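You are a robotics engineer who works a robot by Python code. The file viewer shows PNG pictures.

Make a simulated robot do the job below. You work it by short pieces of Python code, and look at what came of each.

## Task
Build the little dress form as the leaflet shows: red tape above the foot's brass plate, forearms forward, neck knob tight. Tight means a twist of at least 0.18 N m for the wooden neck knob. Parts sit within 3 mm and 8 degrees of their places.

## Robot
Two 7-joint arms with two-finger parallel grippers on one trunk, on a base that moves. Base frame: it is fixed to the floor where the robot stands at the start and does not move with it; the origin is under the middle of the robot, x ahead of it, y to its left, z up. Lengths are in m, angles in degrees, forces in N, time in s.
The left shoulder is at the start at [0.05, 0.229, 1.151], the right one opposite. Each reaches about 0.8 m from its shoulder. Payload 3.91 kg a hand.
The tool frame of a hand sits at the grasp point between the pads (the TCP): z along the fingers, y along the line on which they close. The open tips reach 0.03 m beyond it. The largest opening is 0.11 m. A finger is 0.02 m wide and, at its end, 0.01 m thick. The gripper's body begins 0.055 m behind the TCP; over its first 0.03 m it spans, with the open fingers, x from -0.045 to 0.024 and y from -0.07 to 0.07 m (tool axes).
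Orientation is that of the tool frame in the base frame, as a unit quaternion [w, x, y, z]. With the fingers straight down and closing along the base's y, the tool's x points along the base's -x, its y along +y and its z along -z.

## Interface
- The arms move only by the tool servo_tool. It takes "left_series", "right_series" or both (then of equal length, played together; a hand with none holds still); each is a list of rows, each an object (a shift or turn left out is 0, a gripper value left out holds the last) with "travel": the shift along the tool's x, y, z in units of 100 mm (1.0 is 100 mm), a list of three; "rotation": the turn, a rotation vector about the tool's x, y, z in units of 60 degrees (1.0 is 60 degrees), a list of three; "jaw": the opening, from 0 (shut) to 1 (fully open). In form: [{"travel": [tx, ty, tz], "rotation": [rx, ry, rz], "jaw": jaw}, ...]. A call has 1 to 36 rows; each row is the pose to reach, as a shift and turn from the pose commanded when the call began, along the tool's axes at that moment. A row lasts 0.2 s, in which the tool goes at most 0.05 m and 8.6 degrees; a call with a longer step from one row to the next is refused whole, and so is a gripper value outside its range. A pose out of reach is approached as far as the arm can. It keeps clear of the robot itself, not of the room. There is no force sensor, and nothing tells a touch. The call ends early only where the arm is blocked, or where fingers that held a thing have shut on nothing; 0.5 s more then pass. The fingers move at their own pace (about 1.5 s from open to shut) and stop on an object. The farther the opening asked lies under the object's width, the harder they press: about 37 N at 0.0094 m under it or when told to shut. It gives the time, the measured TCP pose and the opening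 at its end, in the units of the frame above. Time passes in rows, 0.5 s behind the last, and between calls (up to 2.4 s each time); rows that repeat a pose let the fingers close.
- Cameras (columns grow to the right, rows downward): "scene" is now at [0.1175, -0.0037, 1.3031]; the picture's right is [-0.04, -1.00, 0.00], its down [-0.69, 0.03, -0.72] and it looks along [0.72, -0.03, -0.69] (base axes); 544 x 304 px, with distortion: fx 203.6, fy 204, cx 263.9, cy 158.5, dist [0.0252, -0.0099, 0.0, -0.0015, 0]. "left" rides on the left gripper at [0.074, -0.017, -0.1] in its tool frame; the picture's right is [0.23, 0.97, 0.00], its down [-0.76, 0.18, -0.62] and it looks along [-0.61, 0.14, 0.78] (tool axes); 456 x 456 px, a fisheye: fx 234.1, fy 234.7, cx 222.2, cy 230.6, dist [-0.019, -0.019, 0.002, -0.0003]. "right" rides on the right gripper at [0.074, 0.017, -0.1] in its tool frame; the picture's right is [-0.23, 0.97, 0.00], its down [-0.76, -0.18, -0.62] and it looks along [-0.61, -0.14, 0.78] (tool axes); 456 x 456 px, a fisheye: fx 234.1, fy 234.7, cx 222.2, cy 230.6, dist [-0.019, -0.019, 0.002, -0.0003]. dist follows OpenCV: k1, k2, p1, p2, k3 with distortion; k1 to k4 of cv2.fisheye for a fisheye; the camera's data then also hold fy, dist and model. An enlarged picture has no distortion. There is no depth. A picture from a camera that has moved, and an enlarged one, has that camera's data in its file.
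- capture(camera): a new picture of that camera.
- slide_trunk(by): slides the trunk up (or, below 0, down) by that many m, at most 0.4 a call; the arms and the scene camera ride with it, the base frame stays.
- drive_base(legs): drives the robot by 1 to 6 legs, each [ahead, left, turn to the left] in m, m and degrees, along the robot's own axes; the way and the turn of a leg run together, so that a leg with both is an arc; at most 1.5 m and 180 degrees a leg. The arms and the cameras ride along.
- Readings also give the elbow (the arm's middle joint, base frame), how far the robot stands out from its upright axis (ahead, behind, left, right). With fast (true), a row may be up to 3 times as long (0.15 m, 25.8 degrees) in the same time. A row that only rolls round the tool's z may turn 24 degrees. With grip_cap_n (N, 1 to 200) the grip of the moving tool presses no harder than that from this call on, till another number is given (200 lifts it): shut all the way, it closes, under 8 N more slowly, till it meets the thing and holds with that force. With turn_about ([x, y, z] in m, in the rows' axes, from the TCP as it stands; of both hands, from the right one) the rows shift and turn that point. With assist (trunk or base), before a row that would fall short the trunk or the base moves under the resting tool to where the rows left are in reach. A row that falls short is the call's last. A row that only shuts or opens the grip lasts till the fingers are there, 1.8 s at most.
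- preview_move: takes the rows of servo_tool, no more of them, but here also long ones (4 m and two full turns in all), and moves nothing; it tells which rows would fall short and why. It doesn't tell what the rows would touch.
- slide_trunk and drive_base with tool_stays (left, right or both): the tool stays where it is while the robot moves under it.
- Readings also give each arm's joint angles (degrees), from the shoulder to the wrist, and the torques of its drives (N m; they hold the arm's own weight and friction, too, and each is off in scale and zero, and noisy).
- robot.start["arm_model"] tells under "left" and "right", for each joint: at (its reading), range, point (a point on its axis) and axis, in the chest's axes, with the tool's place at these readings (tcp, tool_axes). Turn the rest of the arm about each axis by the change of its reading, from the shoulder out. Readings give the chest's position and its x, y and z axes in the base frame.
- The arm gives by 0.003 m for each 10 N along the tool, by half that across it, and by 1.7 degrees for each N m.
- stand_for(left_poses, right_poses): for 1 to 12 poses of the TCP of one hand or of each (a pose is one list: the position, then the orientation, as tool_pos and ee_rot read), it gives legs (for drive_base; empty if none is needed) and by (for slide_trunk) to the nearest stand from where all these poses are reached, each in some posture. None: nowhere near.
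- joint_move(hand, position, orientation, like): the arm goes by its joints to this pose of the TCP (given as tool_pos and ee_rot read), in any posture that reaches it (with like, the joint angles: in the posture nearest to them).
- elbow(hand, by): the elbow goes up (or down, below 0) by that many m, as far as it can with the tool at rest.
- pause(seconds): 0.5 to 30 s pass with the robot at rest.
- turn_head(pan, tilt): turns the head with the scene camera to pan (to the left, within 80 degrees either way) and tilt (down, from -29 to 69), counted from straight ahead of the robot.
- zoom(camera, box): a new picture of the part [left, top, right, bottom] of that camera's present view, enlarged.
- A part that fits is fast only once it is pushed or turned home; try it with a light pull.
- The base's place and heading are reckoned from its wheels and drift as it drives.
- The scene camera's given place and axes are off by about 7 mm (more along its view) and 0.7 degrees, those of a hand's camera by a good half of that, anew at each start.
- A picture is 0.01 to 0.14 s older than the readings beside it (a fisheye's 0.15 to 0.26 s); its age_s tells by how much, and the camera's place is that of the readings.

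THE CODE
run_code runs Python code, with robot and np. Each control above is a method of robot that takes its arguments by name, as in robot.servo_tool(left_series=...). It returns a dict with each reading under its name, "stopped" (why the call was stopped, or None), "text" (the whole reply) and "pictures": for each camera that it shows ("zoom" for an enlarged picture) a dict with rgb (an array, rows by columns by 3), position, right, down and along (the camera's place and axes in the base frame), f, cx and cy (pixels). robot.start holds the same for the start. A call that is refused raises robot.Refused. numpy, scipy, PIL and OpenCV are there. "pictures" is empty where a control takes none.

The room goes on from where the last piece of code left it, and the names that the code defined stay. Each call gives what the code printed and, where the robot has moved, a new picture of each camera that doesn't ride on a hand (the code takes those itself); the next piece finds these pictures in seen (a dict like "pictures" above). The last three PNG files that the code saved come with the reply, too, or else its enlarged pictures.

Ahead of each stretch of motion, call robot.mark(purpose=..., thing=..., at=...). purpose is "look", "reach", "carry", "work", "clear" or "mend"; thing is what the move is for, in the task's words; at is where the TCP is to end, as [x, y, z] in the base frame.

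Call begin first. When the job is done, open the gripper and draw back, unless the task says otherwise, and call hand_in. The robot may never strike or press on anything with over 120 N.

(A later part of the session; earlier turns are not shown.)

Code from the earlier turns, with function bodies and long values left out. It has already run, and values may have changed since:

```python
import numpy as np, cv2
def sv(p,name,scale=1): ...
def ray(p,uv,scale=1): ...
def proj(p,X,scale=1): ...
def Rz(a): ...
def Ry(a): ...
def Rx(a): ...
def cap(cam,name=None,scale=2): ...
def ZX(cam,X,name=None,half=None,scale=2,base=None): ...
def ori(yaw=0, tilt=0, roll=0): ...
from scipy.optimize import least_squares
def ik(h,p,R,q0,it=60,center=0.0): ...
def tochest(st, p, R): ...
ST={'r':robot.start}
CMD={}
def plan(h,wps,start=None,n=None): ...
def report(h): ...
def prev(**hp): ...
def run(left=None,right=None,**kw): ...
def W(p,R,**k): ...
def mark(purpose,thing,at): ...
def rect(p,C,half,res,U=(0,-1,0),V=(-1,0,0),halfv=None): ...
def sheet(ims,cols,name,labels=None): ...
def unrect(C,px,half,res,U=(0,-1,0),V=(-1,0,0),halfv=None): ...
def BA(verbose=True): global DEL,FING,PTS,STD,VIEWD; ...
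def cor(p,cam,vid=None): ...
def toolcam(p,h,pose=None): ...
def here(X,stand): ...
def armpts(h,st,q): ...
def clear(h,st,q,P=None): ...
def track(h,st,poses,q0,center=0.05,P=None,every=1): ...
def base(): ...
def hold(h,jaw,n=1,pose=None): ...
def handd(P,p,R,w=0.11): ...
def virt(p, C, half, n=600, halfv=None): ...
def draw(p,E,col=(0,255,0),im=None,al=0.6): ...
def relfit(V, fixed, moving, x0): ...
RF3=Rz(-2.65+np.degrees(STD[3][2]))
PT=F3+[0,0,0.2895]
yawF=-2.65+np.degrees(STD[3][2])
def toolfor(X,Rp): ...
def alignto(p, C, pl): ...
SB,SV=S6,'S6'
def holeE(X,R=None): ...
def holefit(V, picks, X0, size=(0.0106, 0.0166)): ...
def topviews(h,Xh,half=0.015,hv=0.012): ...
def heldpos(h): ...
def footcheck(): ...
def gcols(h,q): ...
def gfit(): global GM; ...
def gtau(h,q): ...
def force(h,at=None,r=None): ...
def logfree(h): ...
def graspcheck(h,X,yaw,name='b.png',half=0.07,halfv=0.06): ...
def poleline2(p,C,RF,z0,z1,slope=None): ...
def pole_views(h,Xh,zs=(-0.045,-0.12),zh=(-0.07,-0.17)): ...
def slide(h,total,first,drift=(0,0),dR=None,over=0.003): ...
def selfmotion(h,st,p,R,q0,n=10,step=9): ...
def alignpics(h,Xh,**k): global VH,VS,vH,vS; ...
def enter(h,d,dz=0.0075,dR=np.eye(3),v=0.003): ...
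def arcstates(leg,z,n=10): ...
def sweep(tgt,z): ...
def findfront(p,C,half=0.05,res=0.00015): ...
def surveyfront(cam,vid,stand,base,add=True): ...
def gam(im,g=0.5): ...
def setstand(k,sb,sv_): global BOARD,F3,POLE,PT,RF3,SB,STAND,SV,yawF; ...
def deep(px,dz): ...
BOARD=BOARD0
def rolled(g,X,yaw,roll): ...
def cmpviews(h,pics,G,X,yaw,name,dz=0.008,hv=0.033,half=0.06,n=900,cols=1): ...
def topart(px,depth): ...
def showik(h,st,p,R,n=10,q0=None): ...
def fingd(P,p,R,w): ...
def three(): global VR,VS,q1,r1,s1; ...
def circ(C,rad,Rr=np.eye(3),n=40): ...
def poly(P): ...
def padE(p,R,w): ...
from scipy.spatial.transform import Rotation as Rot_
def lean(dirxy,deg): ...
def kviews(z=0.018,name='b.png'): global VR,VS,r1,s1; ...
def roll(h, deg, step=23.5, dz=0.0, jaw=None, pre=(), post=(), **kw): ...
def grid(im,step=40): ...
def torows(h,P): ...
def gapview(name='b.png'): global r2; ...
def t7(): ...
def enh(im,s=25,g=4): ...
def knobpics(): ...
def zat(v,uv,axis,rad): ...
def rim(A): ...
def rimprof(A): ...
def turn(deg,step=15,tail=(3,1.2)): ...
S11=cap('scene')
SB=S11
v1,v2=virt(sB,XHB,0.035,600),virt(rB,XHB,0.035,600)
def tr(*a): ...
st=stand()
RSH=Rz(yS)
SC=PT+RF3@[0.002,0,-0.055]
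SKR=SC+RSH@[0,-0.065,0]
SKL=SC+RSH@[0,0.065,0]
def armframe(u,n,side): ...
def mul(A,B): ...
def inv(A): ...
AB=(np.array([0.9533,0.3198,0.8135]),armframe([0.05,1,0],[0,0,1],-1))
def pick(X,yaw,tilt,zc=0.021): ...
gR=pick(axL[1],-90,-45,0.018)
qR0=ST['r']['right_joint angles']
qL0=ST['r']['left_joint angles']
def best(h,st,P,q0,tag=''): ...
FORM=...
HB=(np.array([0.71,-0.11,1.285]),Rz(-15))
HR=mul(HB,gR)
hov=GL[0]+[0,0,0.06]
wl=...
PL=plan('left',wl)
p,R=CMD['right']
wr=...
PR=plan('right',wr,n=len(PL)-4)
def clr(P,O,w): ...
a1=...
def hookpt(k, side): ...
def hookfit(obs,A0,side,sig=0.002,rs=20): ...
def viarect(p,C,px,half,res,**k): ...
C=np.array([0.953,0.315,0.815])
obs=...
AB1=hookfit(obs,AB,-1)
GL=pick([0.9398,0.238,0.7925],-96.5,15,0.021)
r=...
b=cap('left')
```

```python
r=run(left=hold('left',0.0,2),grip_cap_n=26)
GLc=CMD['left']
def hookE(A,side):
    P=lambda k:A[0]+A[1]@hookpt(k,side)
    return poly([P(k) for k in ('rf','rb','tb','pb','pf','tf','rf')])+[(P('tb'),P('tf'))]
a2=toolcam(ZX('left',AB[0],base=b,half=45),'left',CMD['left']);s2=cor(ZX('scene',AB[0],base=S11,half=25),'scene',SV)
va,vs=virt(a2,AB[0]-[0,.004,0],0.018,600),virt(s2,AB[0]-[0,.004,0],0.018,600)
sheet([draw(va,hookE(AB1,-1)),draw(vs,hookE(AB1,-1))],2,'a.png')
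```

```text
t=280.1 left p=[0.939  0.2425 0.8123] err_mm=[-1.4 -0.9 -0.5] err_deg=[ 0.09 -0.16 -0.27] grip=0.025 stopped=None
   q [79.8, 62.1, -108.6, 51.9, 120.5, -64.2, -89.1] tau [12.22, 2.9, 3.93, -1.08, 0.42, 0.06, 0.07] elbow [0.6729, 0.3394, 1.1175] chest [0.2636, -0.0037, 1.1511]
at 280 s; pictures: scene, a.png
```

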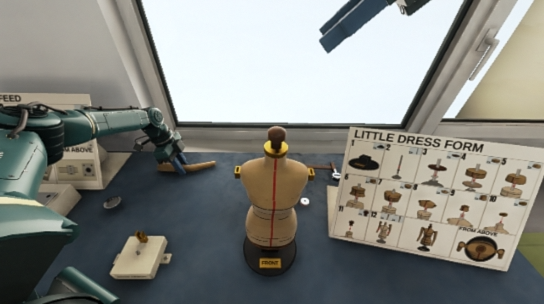

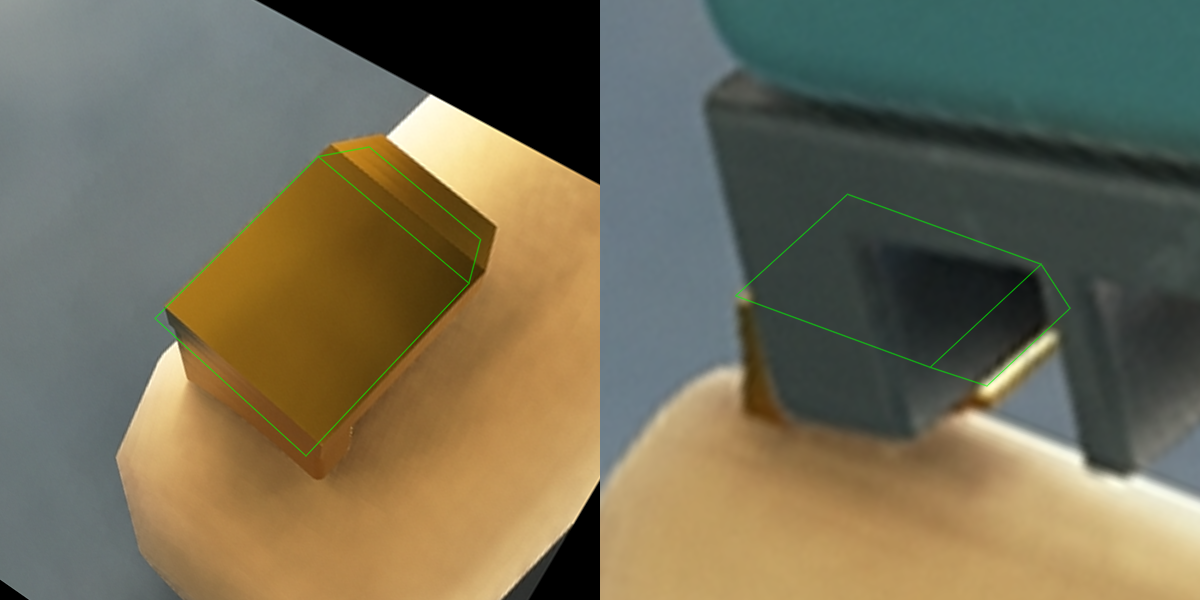

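```python
obs2=[(va,k,uv) for k,uv in [('rf',(166,308)),('rb',(319,443)),('tf',(331,145)),('tb',(485,271))]]+obs
AB2=hookfit(obs2,AB1,-1)
axW=np.array([[0.9483,0.332,0.7945],[0.948,0.32,0.7945],[0.9455,0.2875,0.7945],[0.938,0.221,0.792],[0.944,0.19,0.791],[0.970,0.128,0.789]]);axL=(axW-AB1[0])@AB1[1];radL=[.006,.0145,.015,.012,.012,.0085];print(axL)
def armsurf(A,side,ax=axL):
    P=[]
    for i in range(len(ax)-1):
        for t in np.linspace(0,1,6):
            c_=(ax[i]*(1-t)+ax[i+1]*t)*[1,-side,1];rr=radL[i]*(1-t)+radL[i+1]*t
            P+=[c_+[rr*np.cos(a),rr*np.sin(a),0] for a in np.linspace(0,2*np.pi,9)[:-1]]
    return A[0]+np.array(P)@A[1].T
from scipy.spatial import cKDTree
def dmin(P,Q): return cKDTree(Q).query(P)[0].min()
gL=mul(inv(AB2),GLc)
XgR=axL[2]+[0,0,-0.002]
gR=(lambda P:(XgR+Ry(-3)@(P[0]-XgR),Ry(-3)@P[1]))(pick(XgR,-90,-45,0.018));print('axis dir',(axL[3]-axL[1])/np.linalg.norm(axL[3]-axL[1]),'closing',gR[1][:,1])
HB=mul(CMD['right'],inv(gR));HL=mul(HB,gL);print(HB[0],HL[0])
p,R=GLc
from scipy.spatial.transform import Slerp
# turn: pitch the fingers toward -y and roll half a turn
def Rmid(s,sg):
    R1=HL[1]@Rz(-sg*180);return Slerp([0,1],Rot_.from_matrix([R,R1]))(s).as_matrix()@Rz(sg*180*s)
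back=HB[1]@[0,1,0]
for sg in (-1,):
    wl=[W(p+[0,0,0.03],R,v=0.015,r=0.01),W(np.array([0.90,0.21,0.95]),Rmid(.22,sg),v=0.04,r=0.05),W(np.array([0.83,0.13,1.09]),Rmid(.6,sg),v=0.04,r=0.05),W(HL[0]+back*0.075+[0.03,0,0.0],Rmid(.97,sg),v=0.04,r=0.03),W(HL[0]+back*0.04+[0.003,0,0],HL[1],v=0.02,r=0.01),W(HL[0]+back*0.003,HL[1],v=0.014,r=0),W(*HL,v=0.003)]
    PL=plan('left',wl);print(len(PL))
    _=track('left',st,PL,ST['r']['left_joint angles'],every=3,P=FORM)
    print([(int(1e3*dmin(S_,FORM)),int(1e3*(S_[:,2].min()-0.78)),int(1e3*handd(FORM,a,b_)),int(1e3*min(fingd(S_,*CMD['right'],0.07),handd(S_,*CMD['right'])))) for a,b_,j in PL for S_ in [armsurf(mul((a,b_),inv(gL)),-1)]])
prev(left=PL[:18])
```

```text
dpos mm [-0.5 -0.7  1.3] drot [ 0.7  2.  -0.1] sd [0.1 0.1 0.2] [0.6 0.6 0.1] shift [-0.4 -0.7  1.2  0.3  0.3  0.5  1.4 -3.6 -4.1] res 2.1
[[ 0.0051 -0.019   0.0125]
 [ 0.0048 -0.0194  0.0006]
 [ 0.0055 -0.0206 -0.032 ]
 [ 0.0093 -0.0256 -0.0987]
 [ 0.0016 -0.0279 -0.1292]
 [-0.0277 -0.0326 -0.1896]]
axis dir [ 0.0456 -0.0623 -0.997 ] closing [0.9986 0.     0.0523]
[ 0.7077 -0.1092  1.2893] [ 0.7095 -0.1146  1.2128]
32
0 [0.9404 0.2434 0.8191] [  78.   63. -104.   53.  117.  -66.  -87.] err 0.0 0.0 el [0.67 0.35 1.11] clr 0.212
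3 [0.9296 0.2344 0.8716] [ 79.  68. -93.  60. 112. -74. -73.] err 0.0 0.0 el [0.66 0.37 1.12] clr 0.22
6 [0.906  0.2144 0.9327] [ 80.  73. -86.  69. 116. -80. -46.] err 0.0 0.0 el [0.64 0.39 1.13] clr 0.227
9 [0.8823 0.1897 0.9854] [ 81.  76. -80.  74. 121. -85. -19.] err 0.0 0.0 el [0.63 0.4  1.14] clr 0.229
12 [0.8587 0.1628 1.0327] [ 82.  78. -76.  79. 129. -87.   8.] err 0.0 0.0 el [0.62 0.41 1.14] clr 0.231
15 [0.8348 0.1324 1.0797] [ 82.  80. -71.  86. 135. -84.  36.] err 0.0 0.0 el [0.62 0.42 1.15] clr 0.231
18 [0.8102 0.0821 1.1242] [ 81.  78. -66.  92. 141. -79.  65.] err 0.0 0.0 el [0.62 0.41 1.15] clr 0.218
21 [0.7856 0.0225 1.1666] [ 80.  73. -61.  96. 144. -72.  94.] err 0.0 0.0 el [0.64 0.39 1.14] clr 0.192
24 [ 0.7577 -0.0392  1.2081] [ 79.  67. -56. 103. 143. -59. 125.] err 0.0 0.0 el [0.66 0.37 1.14] clr 0.148
27 [ 0.7209 -0.082   1.2128] [ 77.  63. -54. 110. 137. -50. 140.] err 0.0 0.0 el [0.67 0.35 1.13] clr 0.104
30 [ 0.7098 -0.1134  1.2128] [ 79.  58. -56. 110. 131. -47. 145.] err 0.0 0.0 el [0.69 0.33 1.13] clr 0.086
31 [ 0.7095 -0.1146  1.2128] [ 79.  57. -56. 110. 131. -47. 145.] err 0.0 0.0 el [0.69 0.32 1.13] clr 0.086
[(324, 5, 320, 556), (322, 17, 320, 546), (320, 37, 315, 530), (318, 56, 307, 513), (312, 75, 300, 498), (307, 95, 286, 484), (301, 115, 274, 469), (293, 135, 265, 451), (286, 148, 259, 434), (274, 158, 248, 417), (253, 166, 240, 399), (229, 174, 235, 380), (207, 182, 233, 362), (188, 190, 233, 342), (171, 198, 234, 316), (157, 205, 226, 288), (146, 213, 220, 258), (141, 220, 216, 229), (142, 228, 200, 199), (134, 237, 183, 172), (128, 249, 171, 146), (122, 262, 161, 121), (100, 276, 149, 98), (77, 293, 137, 77), (56, 311, 116, 54), (43, 318, 100, 39), (31, 320, 85, 28), (30, 321, 74, 23), (36, 321, 65, 19), (39, 321, 58, 19), (41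, 321, 56, 19), (42, 321, 56, 19)]
{'left': 18} every row is in reach
at 280 s; pictures: scene
```

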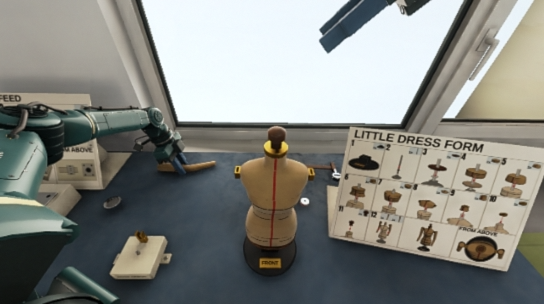

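```python
def torows(h,P):
    p0,R0=CMD[h];out=[];last=np.zeros(3)
    for p_,R_,j in P:
        w=Rot_.from_matrix(R0.T@R_).as_rotvec();a=np.linalg.norm(w)
        if a>1e-6:
            w2=w*(a-2*np.pi)/a
            if np.linalg.norm(w2-last)<np.linalg.norm(w-last): w=w2
        last=w;row={'travel':(R0.T@(p_-p0)*10).tolist(),'rotation':(np.degrees(w)/60).tolist()}
        if j is not None: row['jaw']=min(1,j/0.11)
        out.append(row)
    return out
def run2(left=None,right=None,**kw):
    hp={h:list(P) for h,P in (('left',left),('right',right)) if P};N=max(map(len,hp.values()))
    for h in hp: hp[h]+=[hp[h][-1]]*(N-len(hp[h]))
    r=robot.servo_tool(**{h+'_series':torows(h,P) for h,P in hp.items()},**kw);ST['r']=r
    for h in hp: CMD[h]=tuple(hp[h][-1][:2]);report(h)
    if r['stopped']: print('STOPPED',r['text'])
    return r
wl[3]=W(HL[0]+back*0.075+[0.04,0,0.0],Rmid(.97,-1),v=0.04,r=0.03);wl[4]=W(HL[0]+back*0.04+[0.008,0,0],HL[1],v=0.02,r=0.01)
PL=plan('left',wl);print(len(PL))
mark('carry','first arm',HL[0])
r=run2(left=PL)
b=cap('left');c=cap('right');sv(np.hstack([b['rgb'],c['rgb']]),'b.png',1.3)
a3=toolcam(ZX('left',HB[0],base=b,half=60),'left',CMD['left']);r3=toolcam(ZX('right',HB[0],base=c,half=60),'right',CMD['right'])
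va3,vr3=virt(a3,HB[0]-[0,0,.004],0.018,600),virt(r3,HB[0]-[0,0,.004],0.018,600)
sheet([draw(va3,hookE(HB,-1)),draw(vr3,hookE(HB,-1))],2,'a.png')
```

```text
33
t=287.0 left p=[ 0.7069 -0.1155  1.2125] err_mm=[-2.6 -0.9 -0.3] err_deg=[ 0.16 -0.06 -0.09] grip=0.025 stopped=None
   q [97.0, 61.9, -78.5, 110.6, 145.7, -40.6, 134.1] tau [11.04, -0.19, 6.04, -0.77, 0.66, 0.92, 0.01] elbow [0.676, 0.3407, 1.1766] chest [0.2642, -0.0026, 1.1522]
at 287 s; pictures: scene, b.png, a.png
```

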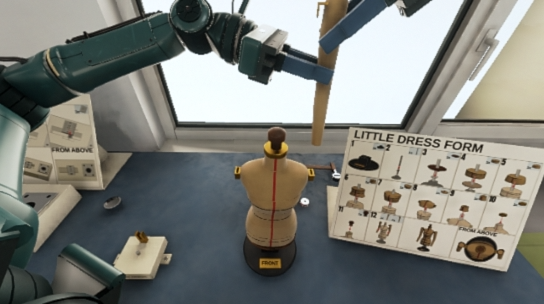

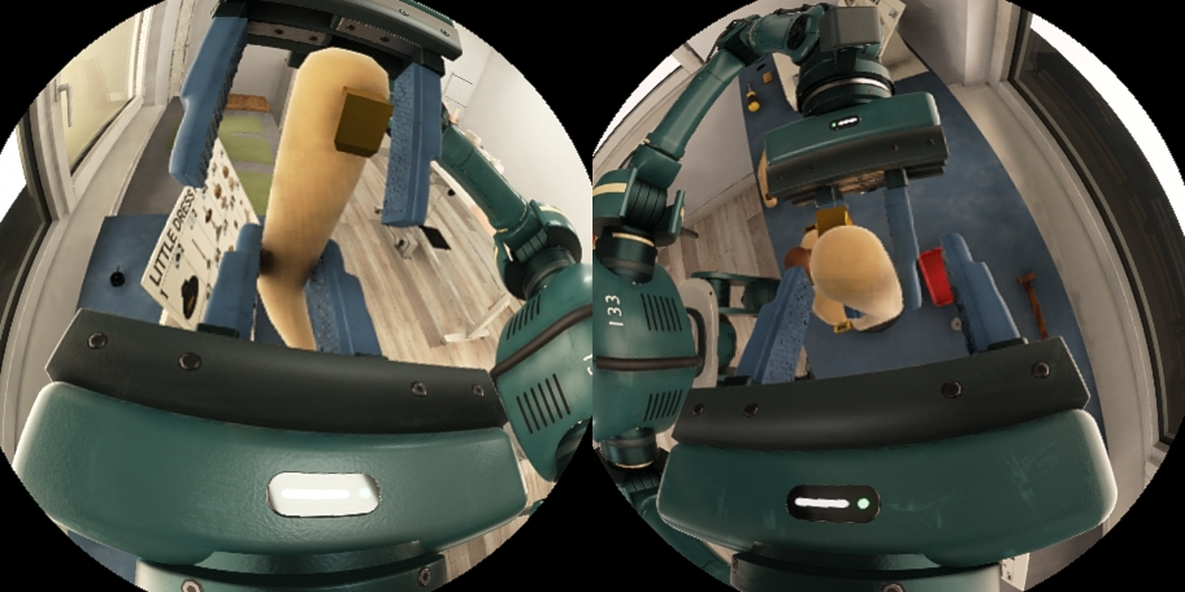

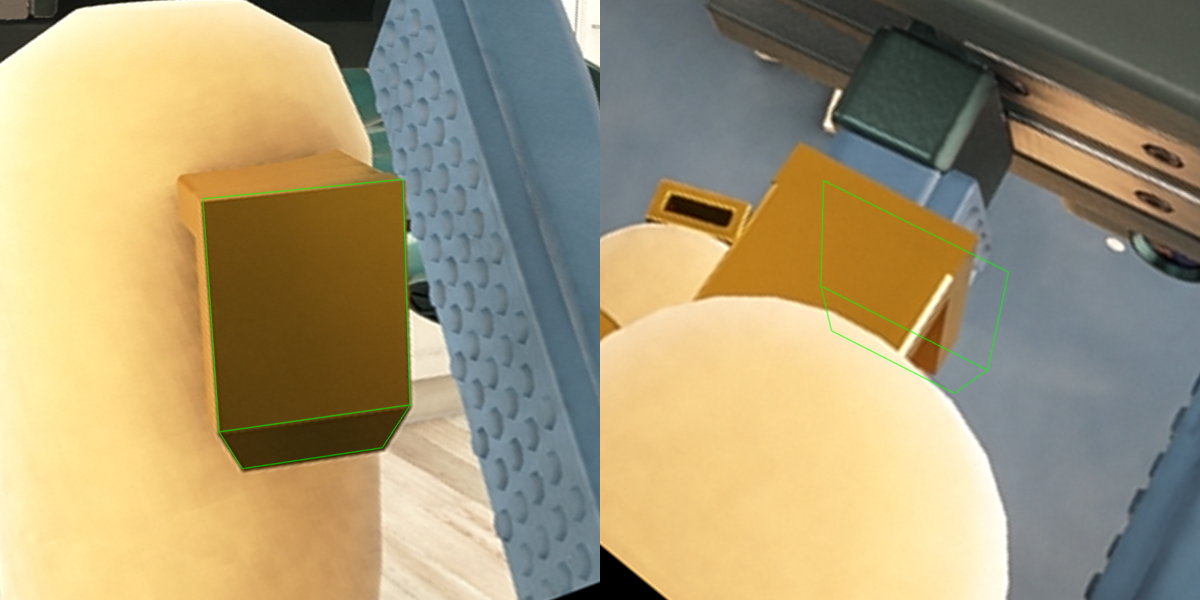

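```python
p,R=CMD['right'];pg=p-R[:,1]*0.002
mark('reach','first arm (pass to the right hand)',pg)
r=run(right=[(pg,R,0.05),(pg,R,0.0),(pg,R,0.0)],grip_cap_n=32)
if 0.024<r['right_grip_width']<0.034:
    mark('clear','first arm (left hand lets go)',CMD['left'][0])
    r=run(left=hold('left',0.05,1))
GRc=CMD['right']
a3=toolcam(ZX('left',HB[0],base=b,half=60),'left',CMD['left']);r3=toolcam(ZX('right',HB[0],base=c,half=60),'right',CMD['right'])
va3,vr3=virt(a3,HB[0]-[0,0,.004],0.018,600),virt(r3,HB[0]-[0,0,.004],0.018,600)
sheet([draw(va3,hookE(HB,-1)),draw(vr3,hookE(HB,-1))],2,'a.png')
def sockE(S,Rr): return poly([S+Rr@[x,y,0] for x,y in [(-.009,-.0044),(.009,-.0044),(.009,.0044),(-.009,.0044),(-.009,-.0044)]])+poly([S+Rr@[x,y,0] for x,y in [(-.0064,-.00185),(.0064,-.00185),(.0064,.00185),(-.0064,.00185),(-.0064,-.00185)]])
S11=cap('scene')
sheet([draw(virt(cor(ZX('scene',SKR,base=S11,half=25),'scene',SV),SKR,0.018,600),sockE(SKR,RSH)),draw(virt(cor(ZX('scene',SKL,base=S11,half=25),'scene',SV),SKL,0.018,600),sockE(SKL,RSH))],2,'b.png')
```

```text
t=288.6 right p=[ 0.7017 -0.142   1.2698] err_mm=[ 1.  -0.1  2. ] err_deg=[0.06 0.13 0.01] grip=0.0282 stopped=None
   q [102.9, 9.4, -59.1, 67.6, -62.5, 88.2, -32.0] tau [16.89, 1.4, 2.68, -1.54, -0.25, -1.23, 0.04] elbow [0.4518, -0.3955, 1.231] chest [0.2642, -0.0025, 1.1522]
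t=289.4 left p=[ 0.7059 -0.1146  1.2132] err_mm=[-3.6  0.   0.4] err_deg=[-0.32 -0.13  0.13] grip=0.0505 stopped=None
   q [96.8, 62.2, -78.5, 111.2, 145.6, -39.7, 134.0] tau [10.76, 0.03, 6.02, -0.96, 0.66, 0.76, 0.01] elbow [0.6745, 0.3418, 1.1758] chest [0.2642, -0.0025, 1.1522]
at 289 s; pictures: scene, a.png, b.png
```

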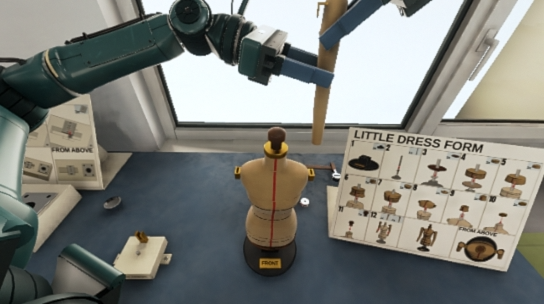

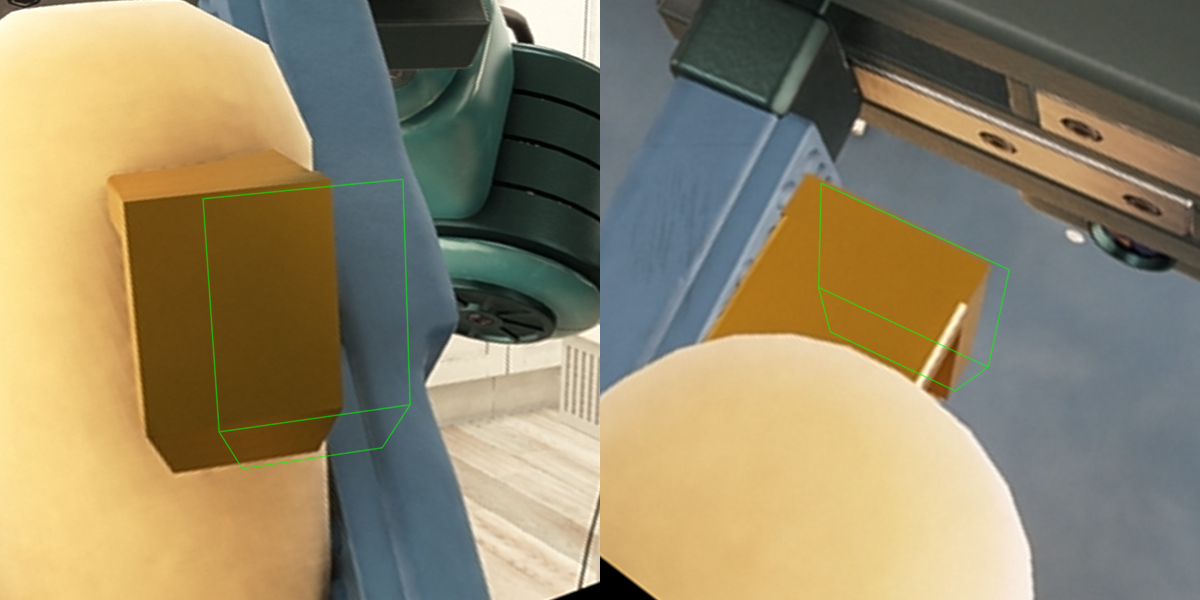

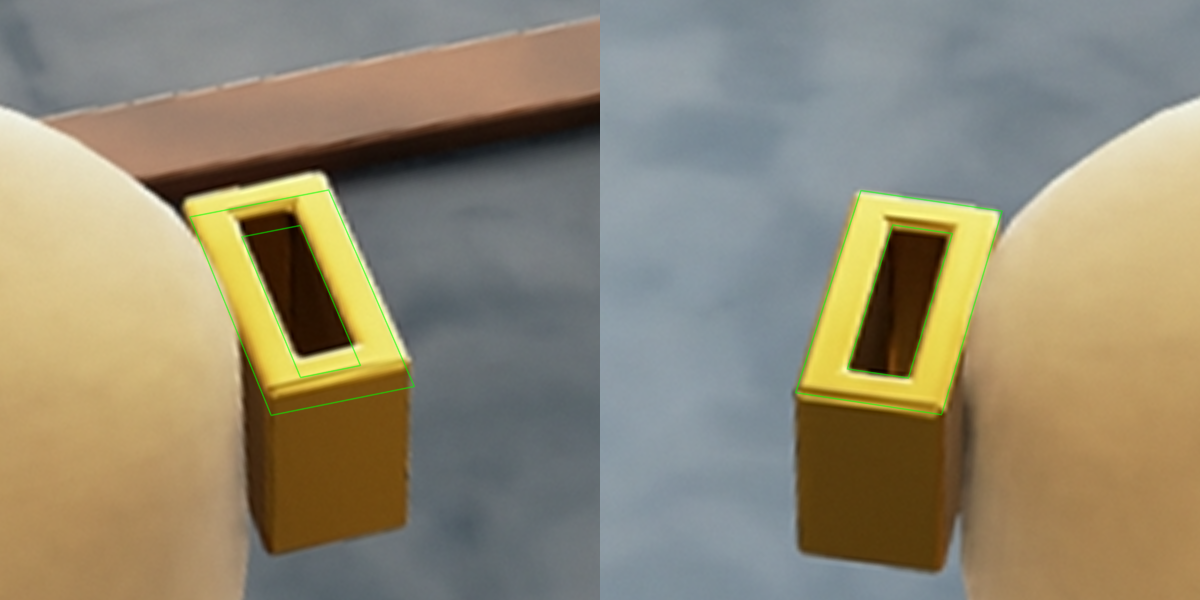

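```python
yS=yawF-1.45;RSH=Rz(yS);SC=PT+RF3@[0.0029,0,-0.055];SKR=SC+RSH@[0,-0.065,0];SKL=SC+RSH@[0,0.065,0]
s3=cor(ZX('scene',HB[0]-[0,0,.01],base=S11,half=45),'scene',SV);vs3=virt(s3,HB[0]-[0,0,.004],0.018,600)
obs3=[(vr3,'rf',(206,173)),(vr3,'rb',(389,263))]+[(va3,k,uv) for k,uv in [('rb',(123,202)),('rf',(331,183)),('tb',(147,436)),('tf',(342,410))]]
HB3=hookfit(obs3,HB,-1,sig=0.003,rs=2.5)
def hookE2(A,side):
    P=lambda k:A[0]+A[1]@hookpt(k,side)
    return hookE(A,side)+poly([P(k) for k in ('rf','rfi','tfi','pfi','pf')])+poly([P(k) for k in ('rb','rbi','tbi','pbi','pb')])+[(P(k),P(k)+A[1]@[0,side*0.012,0]) for k in ('rf','rb')]
sheet([draw(vs3,hookE2(HB3,-1)),draw(vr3,hookE2(HB3,-1))],2,'a.png')
```

```text
dpos mm [-1.2  0.8 -0.9] drot [-0.2  0.5 -1.8] sd [0.1 0.4 0.7] [0.7 0.3 0.4] shift [-5.3  2.3 -0.9] res 2.0
at 289 s; pictures: a.png
```

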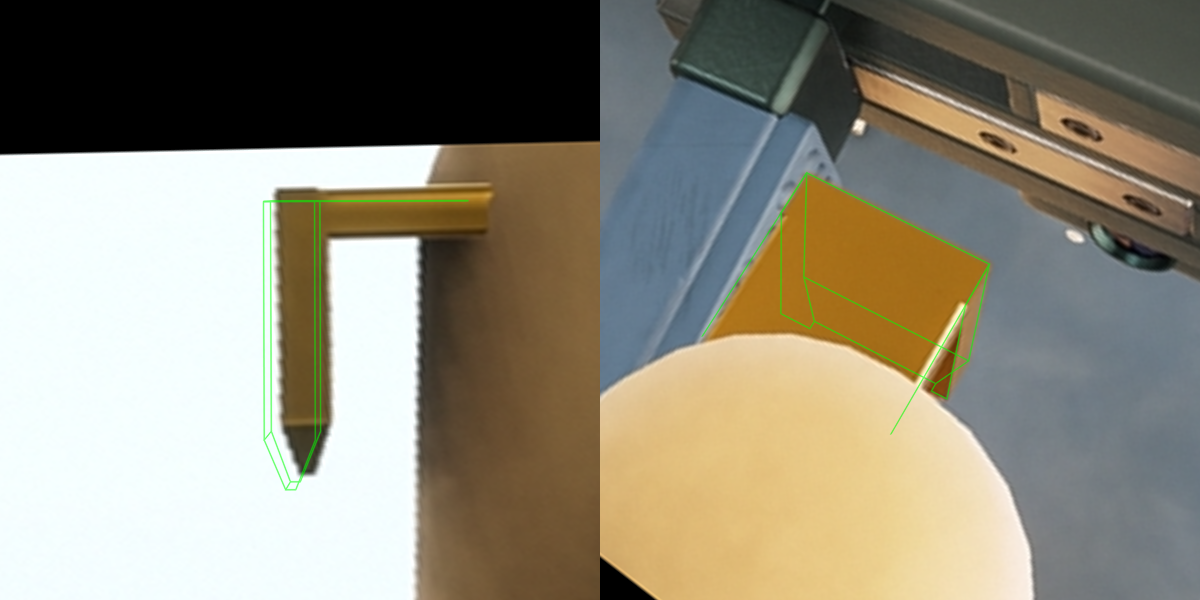

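```python
HB4=(HB3[0]+[0,0,0.0003],HB3[1]@Rx(-1.0)@Rz(0.7));gRm=mul(inv(HB4),GRc)
HO=(inv(gRm)[0],inv(gRm)[1]);HT=0.0
hovR=mul((SKR+[0,0,0.020],RSH),gRm);p,R=CMD['right']
wr=[W(p-back*0.035+[-0.01,0,-0.005],R,v=0.018,r=0.02),W(hovR[0]+[0.012,-0.03,0.11],hovR[1],v=0.035,r=0.04),W(hovR[0]+[0,-0.018,0.02],hovR[1],v=0.028,r=0.015),W(hovR[0]+[0,-0.001,0.004],hovR[1],v=0.012,r=0.002),W(*hovR,v=0.002)]
PR=plan('right',wr)
p,R=CMD['left']
PL=plan('left',[W(p+back*0.04+[0,0,0.008],R,v=0.02,r=0.02),W(np.array([0.71,0.04,1.20]),ori(75,-45),v=0.025,jaw=0.07)],n=12);print(len(PR),len(PL))
_=track('right',st,PR,ST['r']['right_joint angles'],every=3,P=np.r_[FORM,BOARD]);_=track('left',st,PL,ST['r']['left_joint angles'],every=3,P=FORM)
print([(int(1e3*dmin(S_,FORM)),int(1e3*dmin(S_,BOARD)),int(1e3*handd(np.r_[FORM,BOARD],a,b_)),int(1e3*fingd(FORM,a,b_,0.03))) for a,b_,j in PR for S_ in [armsurf(mul((a,b_),inv(gRm)),-1)]])
clr(PL,FORM,0.06);prev(right=PR);prev(left=PL)
```

```text
14 12
0 [ 0.6972 -0.1482  1.2669] [103.  12. -60.  70. -61.  87. -32.] err 0.0 0.0 el [ 0.45 -0.4   1.23] clr 0.202
3 [ 0.6678 -0.1792  1.2237] [ 99.  22. -64.  82. -57.  84. -38.] err 0.0 0.0 el [ 0.42 -0.45  1.2 ] clr 0.19
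6 [ 0.6437 -0.1795  1.1347] [ 89.  29. -68.  94. -58.  77. -47.] err 0.0 0.0 el [ 0.4  -0.47  1.16] clr 0.146
9 [ 0.6361 -0.1646  1.0714] [ 84.  30. -73. 100. -62.  70. -48.] err 0.0 0.0 el [ 0.39 -0.48  1.13] clr 0.093
12 [ 0.6361 -0.1543  1.0592] [ 83.  30. -75. 101. -63.  67. -48.] err 0.0 0.0 el [ 0.39 -0.48  1.12] clr 0.077
13 [ 0.6361 -0.1541  1.0584] [ 84.  30. -75. 101. -63.  67. -48.] err 0.0 0.0 el [ 0.39 -0.48  1.12] clr 0.077
0 [ 0.7109 -0.1095  1.2138] [ 95.  62. -75. 110. 144. -42. 135.] err 0.0 0.0 el [0.68 0.34 1.17] clr 0.089
3 [ 0.7183 -0.074   1.2189] [ 89.  66. -67. 110. 143. -49. 137.] err 0.0 0.0 el [0.67 0.36 1.16] clr 0.111
6 [ 0.7157 -0.0268  1.212 ] [ 92.  71. -65. 111. 137. -63. 143.] err 0.0 0.0 el [0.65 0.38 1.16] clr 0.136
9 [0.7117 0.0203 1.2035] [ 98.  74. -65. 111. 133. -77. 148.] err 0.0 0.0 el [0.64 0.4  1.17] clr 0.161
11 [0.71 0.04 1.2 ] [100.  75. -65. 111. 132. -83. 149.] err 0.0 0.0 el [0.63 0.4  1.18] clr 0.171
[(43, 182, 186, 115), (43, 179, 194, 120), (43, 173, 198, 120), (39, 164, 183, 101), (40, 154, 167, 87), (38, 145, 152, 81), (35, 137, 140, 59), (28, 129, 124, 39), (19, 122, 102, 18), (11, 121, 91, 10), (3, 123, 79, 2), (3, 122, 76, 0), (2, 122, 75, 1), (1, 122, 74, 2)]
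[(68, 58), (68, 65), (67, 74), (61, 84), (53, 95), (48, 107), (47, 119), (52, 131), (59, 144), (69, 154), (76, 161), (81, 164)]
{'right': 14} every row is in reach
{'left': 12} every row is in reach
at 289 s; pictures: scene
```

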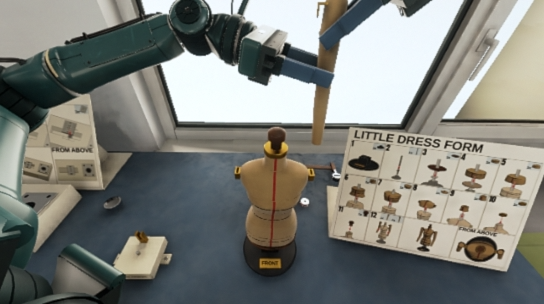

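```python
p,R=CMD['right']
wr=[W(p-back*0.035+[-0.01,0,-0.005],R,v=0.015,r=0.02),W(hovR[0]+[0.012,-0.03,0.11],hovR[1],v=0.032,r=0.04),W(hovR[0]+[0,-0.022,0.012],hovR[1],v=0.025,r=0.012),W(hovR[0]+[0,-0.005,0.0],hovR[1],v=0.01,r=0.002),W(hovR[0]+[0,-0.0015,-0.001],hovR[1],v=0.0018)]
PR=plan('right',wr)
mark('carry','first arm',mul((SKR,RSH),gRm)[0])
r=run2(left=PL,right=PR);force('right')
def hookviews(h,S,side,g,name='a.png',ov=True):
    global vh,vs_
    A=mul(CMD[h],inv(g));hb=cap(h)
    vh=virt(toolcam(ZX(h,(A[0]+S)/2,base=hb,half=50),h,CMD[h]),(A[0]+S)/2,0.018,600)
    vs_=virt(cor(ZX('scene',S+[0,0,.006],base=SB,half=28),'scene',SV),S+[0,0,.006],0.018,600)
    E=hookE2(A,side)+sockE(S,RSH)
    sheet([vs_['rgb'],vh['rgb']]+([draw(vs_,E),draw(vh,E)] if ov else []),2,name);return A
SB=S11
A=hookviews('right',SKR,-1,gRm)
```

```text
t=292.8 left p=[0.7082 0.0396 1.1978] err_mm=[-1.8 -0.4 -2.2] err_deg=[-0.23  0.01 -0.12] grip=0.07 stopped=None
   q [110.7, 76.3, -77.9, 111.2, 134.1, -80.5, 146.3] tau [7.85, -1.86, 4.88, -1.31, 0.59, 0.74, 0.06] elbow [0.6236, 0.4043, 1.1887] chest [0.2642, -0.0024, 1.1518]
t=292.8 right p=[ 0.6367 -0.1543  1.0556] err_mm=[ 0.6  1.3 -1.8] err_deg=[-0.23  0.13 -0.11] grip=0.0282 stopped=None
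   q [75.6, 26.7, -65.0, 100.4, -70.6, 74.1, -44.5] tau [15.57, 0.33, 3.61, 0.3, 0.59, -1.0, 0.12] elbow [0.3968, -0.4639, 1.09] chest [0.2642, -0.0024, 1.1518]
   ext F [0.4 0.6 0.1] M [-0.21  0.06  0.11] dtau [ 0.05  0.58 -0.03 -0.05  0.08 -0.15  0.05]
at 293 s; pictures: scene, a.png
```

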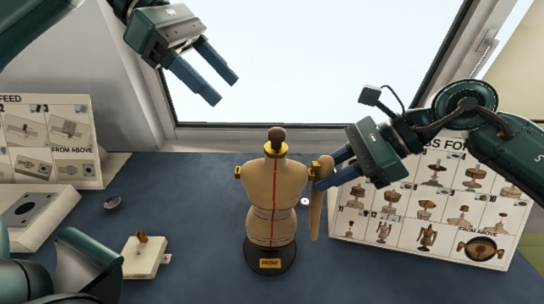

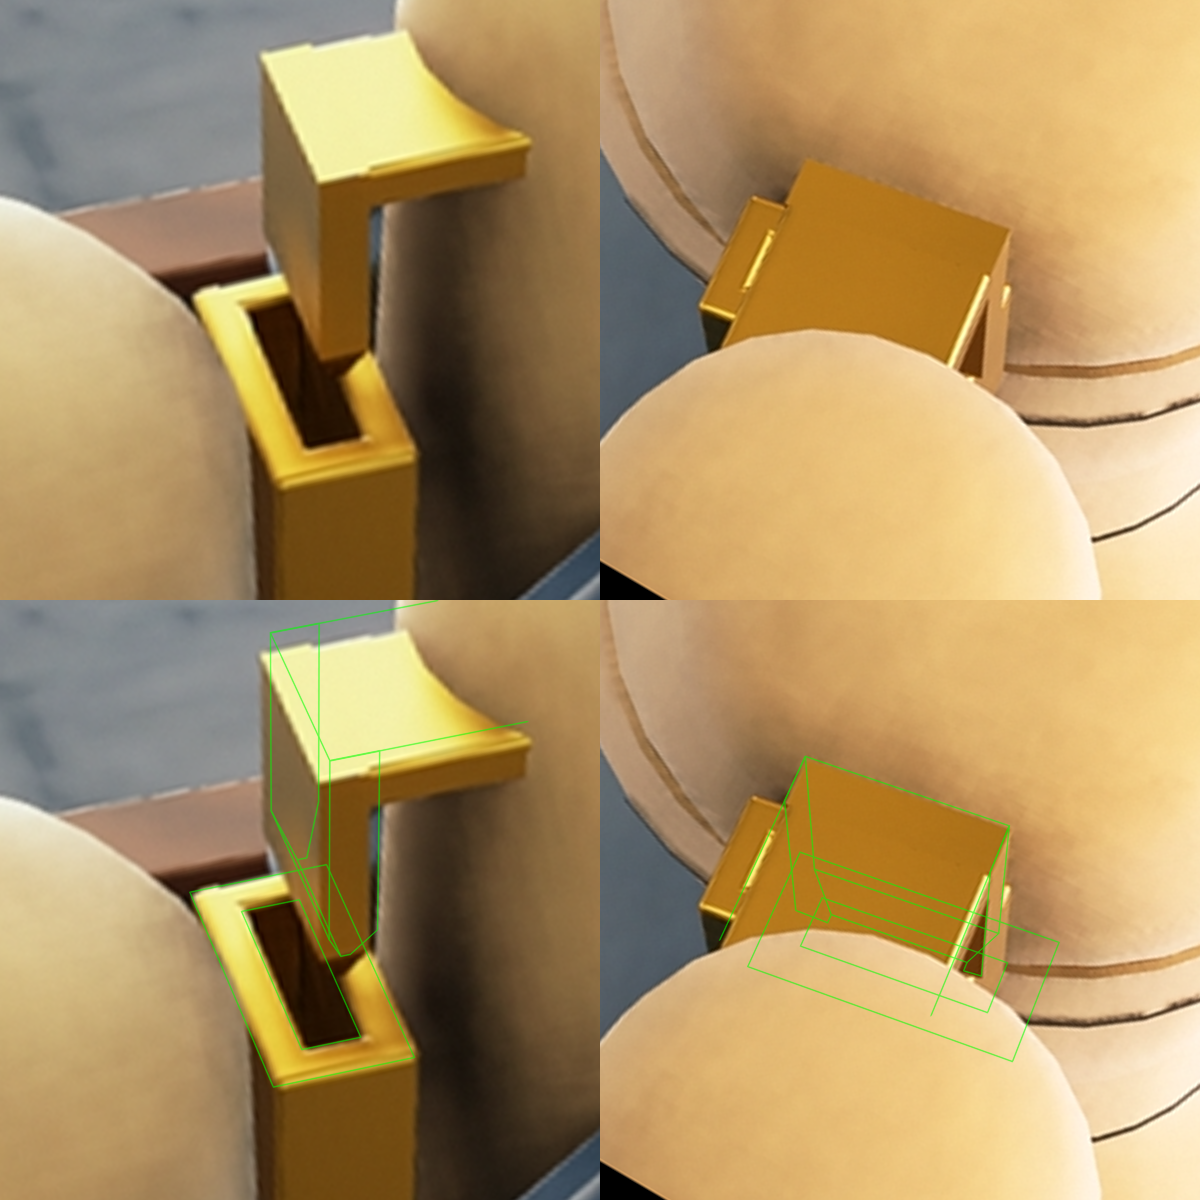

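```python
sk=lambda S,x,y:S+RSH@[x*0.009,y*0.0044,0]
hk=lambda k,side:RSH@hookpt(k,side)
fixed=[(0,sk(SKR,1,1),(193,292)),(0,sk(SKR,-1,1),(277,484)),(0,sk(SKR,-1,-1),(416,452)),(1,sk(SKR,-1,1),(153,196)),(1,sk(SKR,-1,-1),(99,306)),(1,sk(SKR,1,1),(411,287))]
mov=[(0,hk('rb',-1),(261,53)),(0,hk('rf',-1),(319,182)),(0,hk('tf',-1),(319,360)),(1,hk('rf',-1),(207,160)),(1,hk('rb',-1),(409,231))]
X=relfit([vs_,vh],fixed,mov,A[0]);print('hook - slot mm',(RSH.T@(X-SKR)*1e3).round(2))
```

```text
res [-1.  -2.1 -1.1  0.   0.5  1.6 -0.7  0.  -0.5  2.3 -0.1 -1.1  0.5  1.7  0.7  0.1  0.4 -1.4  1.8  0.6 -0.7 -1.7  0.2 -0.  -0.2  1.3 -0.7 -0.7] camshift [ 0.5 -0.1 -0.7  3.8 -2.1 -2. ] sd [0.07 0.06 0.11]
hook - slot mm [ 3.72 -1.88 13.95]
at 293 s; pictures: none, as the robot has not moved
```

```python
p,R=CMD['right'];d=RSH@np.array([-0.0036,0.0018,0.0012])
r=run(right=[(p+d*[0.15,0.15,1.5],R,None),(p+d*[0.6,0.6,1.6],R,None),(p+d*[0.9,.9,1.3],R,None),(p+d,R,None)]);force('right')
A=hookviews('right',SKR,-1,gRm,ov=False)
```

```text
t=293.7 right p=[ 0.6325 -0.152   1.0611] err_mm=[-0.2  1.5  2.5] err_deg=[-0.23  0.13 -0.11] grip=0.0282 stopped=None
   q [75.8, 26.9, -64.9, 101.3, -70.6, 73.9, -43.6] tau [15.43, 0.34, 3.3, 0.36, 0.52, -1.06, 0.11] elbow [0.3941, -0.4652, 1.0898] chest [0.2642, -0.0025, 1.1518]
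   ext F [0.4 0.2 0.7] M [-0.22  0.12  0.16] dtau [-0.    0.58 -0.33  0.06  0.02 -0.2   0.04]
at 294 s; pictures: scene, a.png
```

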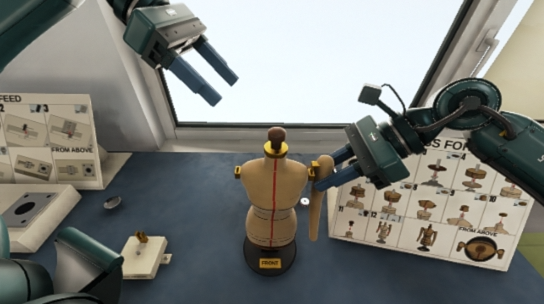

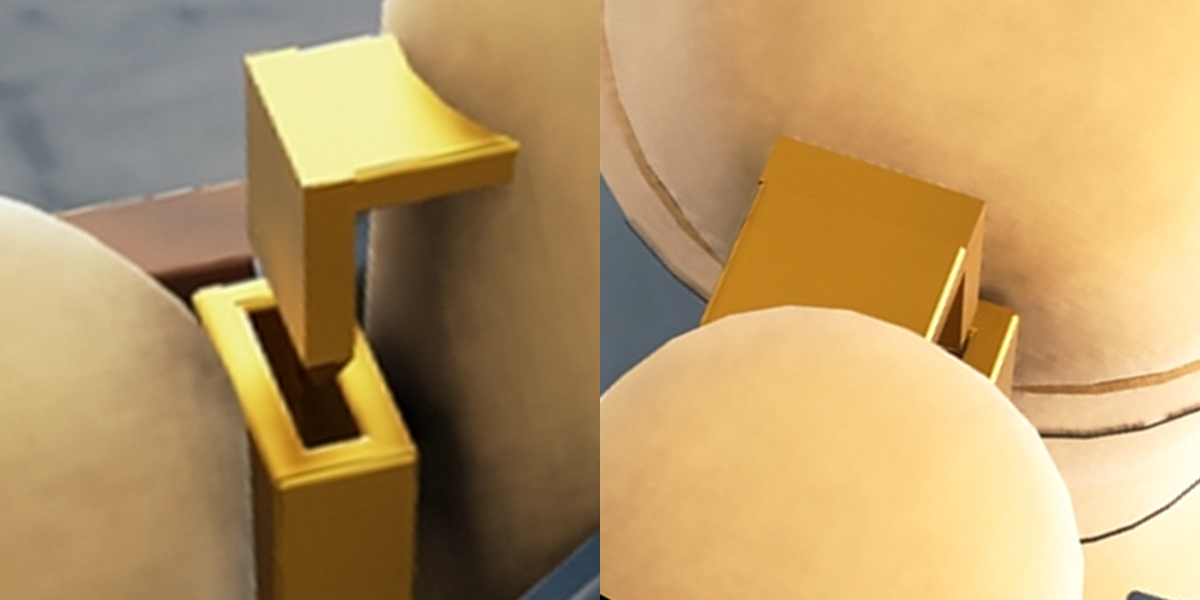

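```python
fixed=[(0,sk(SKR,1,1),(193,292)),(0,sk(SKR,-1,1),(277,484)),(0,sk(SKR,-1,-1),(416,452)),(1,sk(SKR,1,1),(420,313))]
mov=[(0,hk('rb',-1),(244,56)),(0,hk('rf',-1),(303,187)),(0,hk('tf',-1),(303,368)),(1,hk('rf',-1),(182,135)),(1,hk('rb',-1),(386,202))]
X=relfit([vs_,vh],fixed,mov,A[0]);e=RSH.T@(X-SKR);print('hook - slot mm',(e*1e3).round(2))
if np.abs(e[:2]).max()<0.0012:
    logfree('right');gfit()
    p,R=CMD['right'];d=-RSH@(e*[0.7,0.7,0])
    r=run(right=plan('right',[W(p+d-[0,0,0.001],R,v=0.0012,r=0),W(p+d-[0,0,e[2]-0.010],R,v=0.0018)]));force('right')
    A=hookviews('right',SKR,-1,gRm,ov=False)
```

```text
res [-0.7 -2.1 -0.7  0.2  1.   1.8 -0.1  0.4  0.2  1.9  0.1  0.1  0.  -2.   0.1  0.7  0.  -0.9  0.3 -0.1 -0.4  1.4 -0.3 -1. ] camshift [ 0.9 -0.2 -1.1  4.3 -0.9 -2.9] sd [0.12 0.07 0.14]
hook - slot mm [ 0.97  0.03 16.34]
masses [2.6066 0.5279 1.4064] rms 1.0157665232441446
t=295.2 right p=[ 0.6332 -0.1538  1.0516] err_mm=[ 1.2 -0.3 -0.7] err_deg=[-0.08  0.13 -0.11] grip=0.0282 stopped=None
   q [74.9, 27.1, -65.3, 101.5, -71.1, 73.5, -44.2] tau [15.34, 0.28, 3.51, 0.5, 0.53, -1.04, 0.05] elbow [0.3942, -0.4701, 1.0882] chest [0.2642, -0.0025, 1.1518]
   ext F [0.5 0.3 0.4] M [-0.19  0.15  0.1 ] dtau [-0.04  0.44 -0.09  0.11  0.02 -0.16 -0.02]
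at 295 s; pictures: scene, a.png
```

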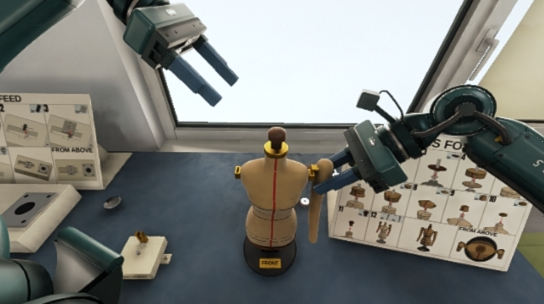

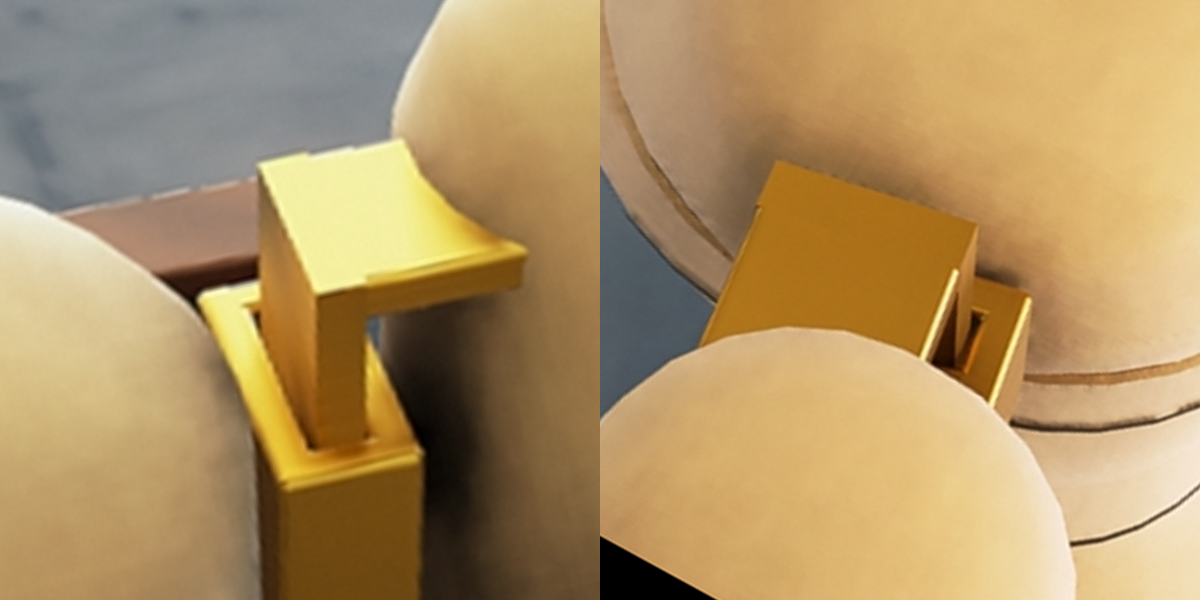

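```python
p,R=CMD['right'];d=RSH@np.array([0.0004,0.0003,0])
r=run(right=plan('right',[W(p+d-[0,0,0.007],R,v=0.0035,r=0),W(p+d-[0,0,0.0102],R,v=0.0016)]));force('right')
A=hookviews('right',SKR,-1,gRm,ov=False)
```

```text
t=296.7 right p=[ 0.6315 -0.1524  1.0428] err_mm=[-0.9  0.8  0.7] err_deg=[-0.08  0.13 -0.11] grip=0.0282 stopped=None
   q [73.9, 27.4, -65.8, 101.7, -71.8, 72.8, -44.8] tau [15.29, -0.82, 3.62, -0.02, 0.64, -0.85, 0.02] elbow [0.39, -0.4685, 1.0796] chest [0.2642, -0.0025, 1.1518]
   ext F [-1.9 -0.4 -0.1] M [-0.01 -0.26 -0.34] dtau [-0.05 -0.67  0.02 -0.51  0.12  0.02 -0.05]
at 297 s; pictures: scene, a.png
```

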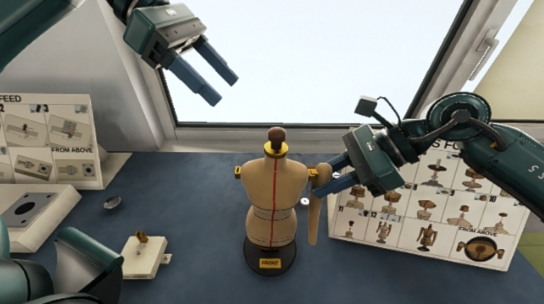

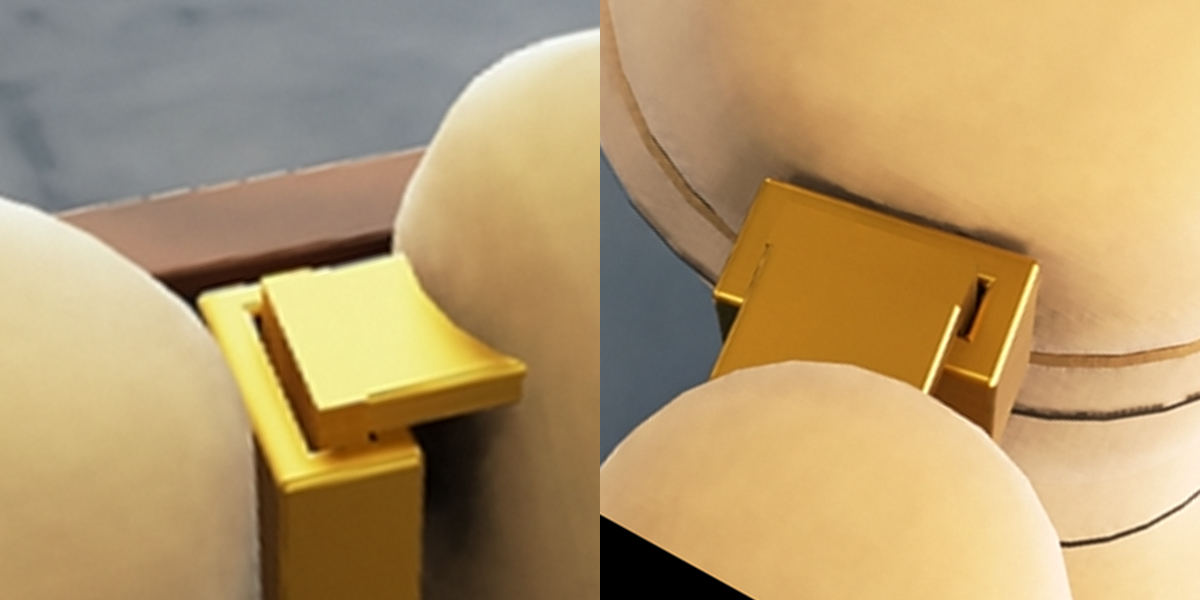

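```python
M=np.diag([1,-1,1.])
def mir(P): return (M@P[0],M@P[1]@M)
AF=(here(PTS['hookF'],5)+[0,-0.004,-0.002],armframe([-0.03,-1,0],[0,0,1],1));print(AF)
gR2=mir(gL);gL2=mir(gR)
pickR=mul(AF,gR2);placeL=mul((SKL,RSH),gL2);print(pickR[0],placeL[0])
ARM1=armsurf((SKR,RSH),-1);FORM2=np.r_[FORM,ARM1]
def sol(h,st,P,q0):
    pc,Rc=tochest(st,*P);q,e,a=ik(h,pc,Rc,np.array(q0,float),it=150,center=0.05)
    return f"{q.round(0).astype(int).tolist()} e{e*1e3:.0f}/{a:.0f} c{min(clear(h,st,q,FORM2).values()):.2f} el{armpts(h,st,q)[2][3].round(2).tolist()}"
for s_ in [(0.25,0.25,-10),(0.25,0.30,-15),(0.25,0.33,-27),(0.22,0.25,-10),(0.24,0.2,0)]:
    s4=(*s_,1.151);print(s_)
    print('  pick ',sol('right',s4,pickR,[60,10,-60,100,-80,90,140]))
    print('  place',sol('left',s4,placeL,[100,30,-78,100,120,-60,140]))
    H=(np.array([0.62,s_[1]-0.02,1.14]),Rz(s_[2]))
    print('  hoR  ',sol('right',s4,mul(H,gR2),[60,25,-60,100,-50,60,-60]))
    print('  hoL  ',sol('left',s4,mul(H,gL2),[100,40,-78,100,130,-70,140]))
```

```text
(array([0.5127, 0.2709, 0.8136]), array([[-0.9996, -0.    , -0.03  ],
       [ 0.03  , -0.    , -0.9996],
       [ 0.    , -1.    ,  0.    ]]))
[0.5079 0.3474 0.8089] [0.6521 0.042  1.0385]
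(0.25, 0.25, -10)
  pick  [35, -4, -78, 103, -142, 97, 169] e0/0 c0.10 el[0.45, 0.02, 0.9]
  place [118, 9, -118, 98, 129, -21, 160] e0/0 c0.07 el[0.62, 0.45, 1.29]
  hoR   [63, 40, -68, 120, -74, 31, -35] e0/0 c0.01 el[0.45, -0.2, 1.04]
  hoL   [103, 56, -85, 122, 122, -58, 152] e0/0 c0.30 el[0.56, 0.68, 1.2]
(0.25, 0.3, -15)
  pick  [38, 2, -79, 108, -138, 96, 166] e0/0 c0.12 el[0.43, 0.03, 0.91]
  place [120, 5, -122, 94, 133, -19, 162] e0/0 c0.07 el[0.62, 0.45, 1.3]
  hoR   [67, 35, -73, 118, -81, 27, -27] e0/0 c0.04 el[0.44, -0.15, 1.05]
  hoL   [100, 62, -80, 123, 123, -62, 149] e0/0 c0.34 el[0.58, 0.72, 1.18]
(0.25, 0.33, -27)
  pick  [45, -2, -86, 105, -130, 91, 161] e0/0 c0.15 el[0.4, 0.03, 0.93]
  place [129, 9, -134, 100, 142, -10, 162] e0/0 c0.07 el[0.64, 0.43, 1.33]
  hoR   [71, 22, -79, 115, -105, 24, -3] e0/0 c0.09 el[0.4, -0.11, 1.06]
  hoL   [93, 77, -71, 125, 130, -70, 139] e0/0 c0.36 el[0.61, 0.74, 1.16]
(0.22, 0.25, -10)
  pick  [40, -4, -78, 98, -137, 94, 168] e0/0 c0.11 el[0.44, 0.02, 0.92]
  place [100, 15, -98, 92, 106, -39, 167] e0/0 c0.07 el[0.62, 0.47, 1.2]
  hoR   [63, 36, -66, 113, -70, 35, -40] e0/0 c0.01 el[0.43, -0.19, 1.04]
  hoL   [99, 54, -82, 115, 121, -61, 149] e0/0 c0.30 el[0.54, 0.67, 1.19]
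(0.24, 0.2, 0)
  pick  [31, -7, -71, 99, -149, 100, 170] e0/0 c0.10 el[0.45, 0.03, 0.89]
  place [99, 11, -96, 94, 109, -41, 161] e0/0 c0.07 el[0.59, 0.47, 1.2]
  hoR   [56, 48, -58, 119, -62, 40, -49] e0/0 c-0.03 el[0.48, -0.25, 1.04]
  hoL   [109, 44, -93, 117, 120, -50, 158] e0/0 c0.26 el[0.51, 0.63, 1.23]
at 297 s; pictures: none, as the robot has not moved
```

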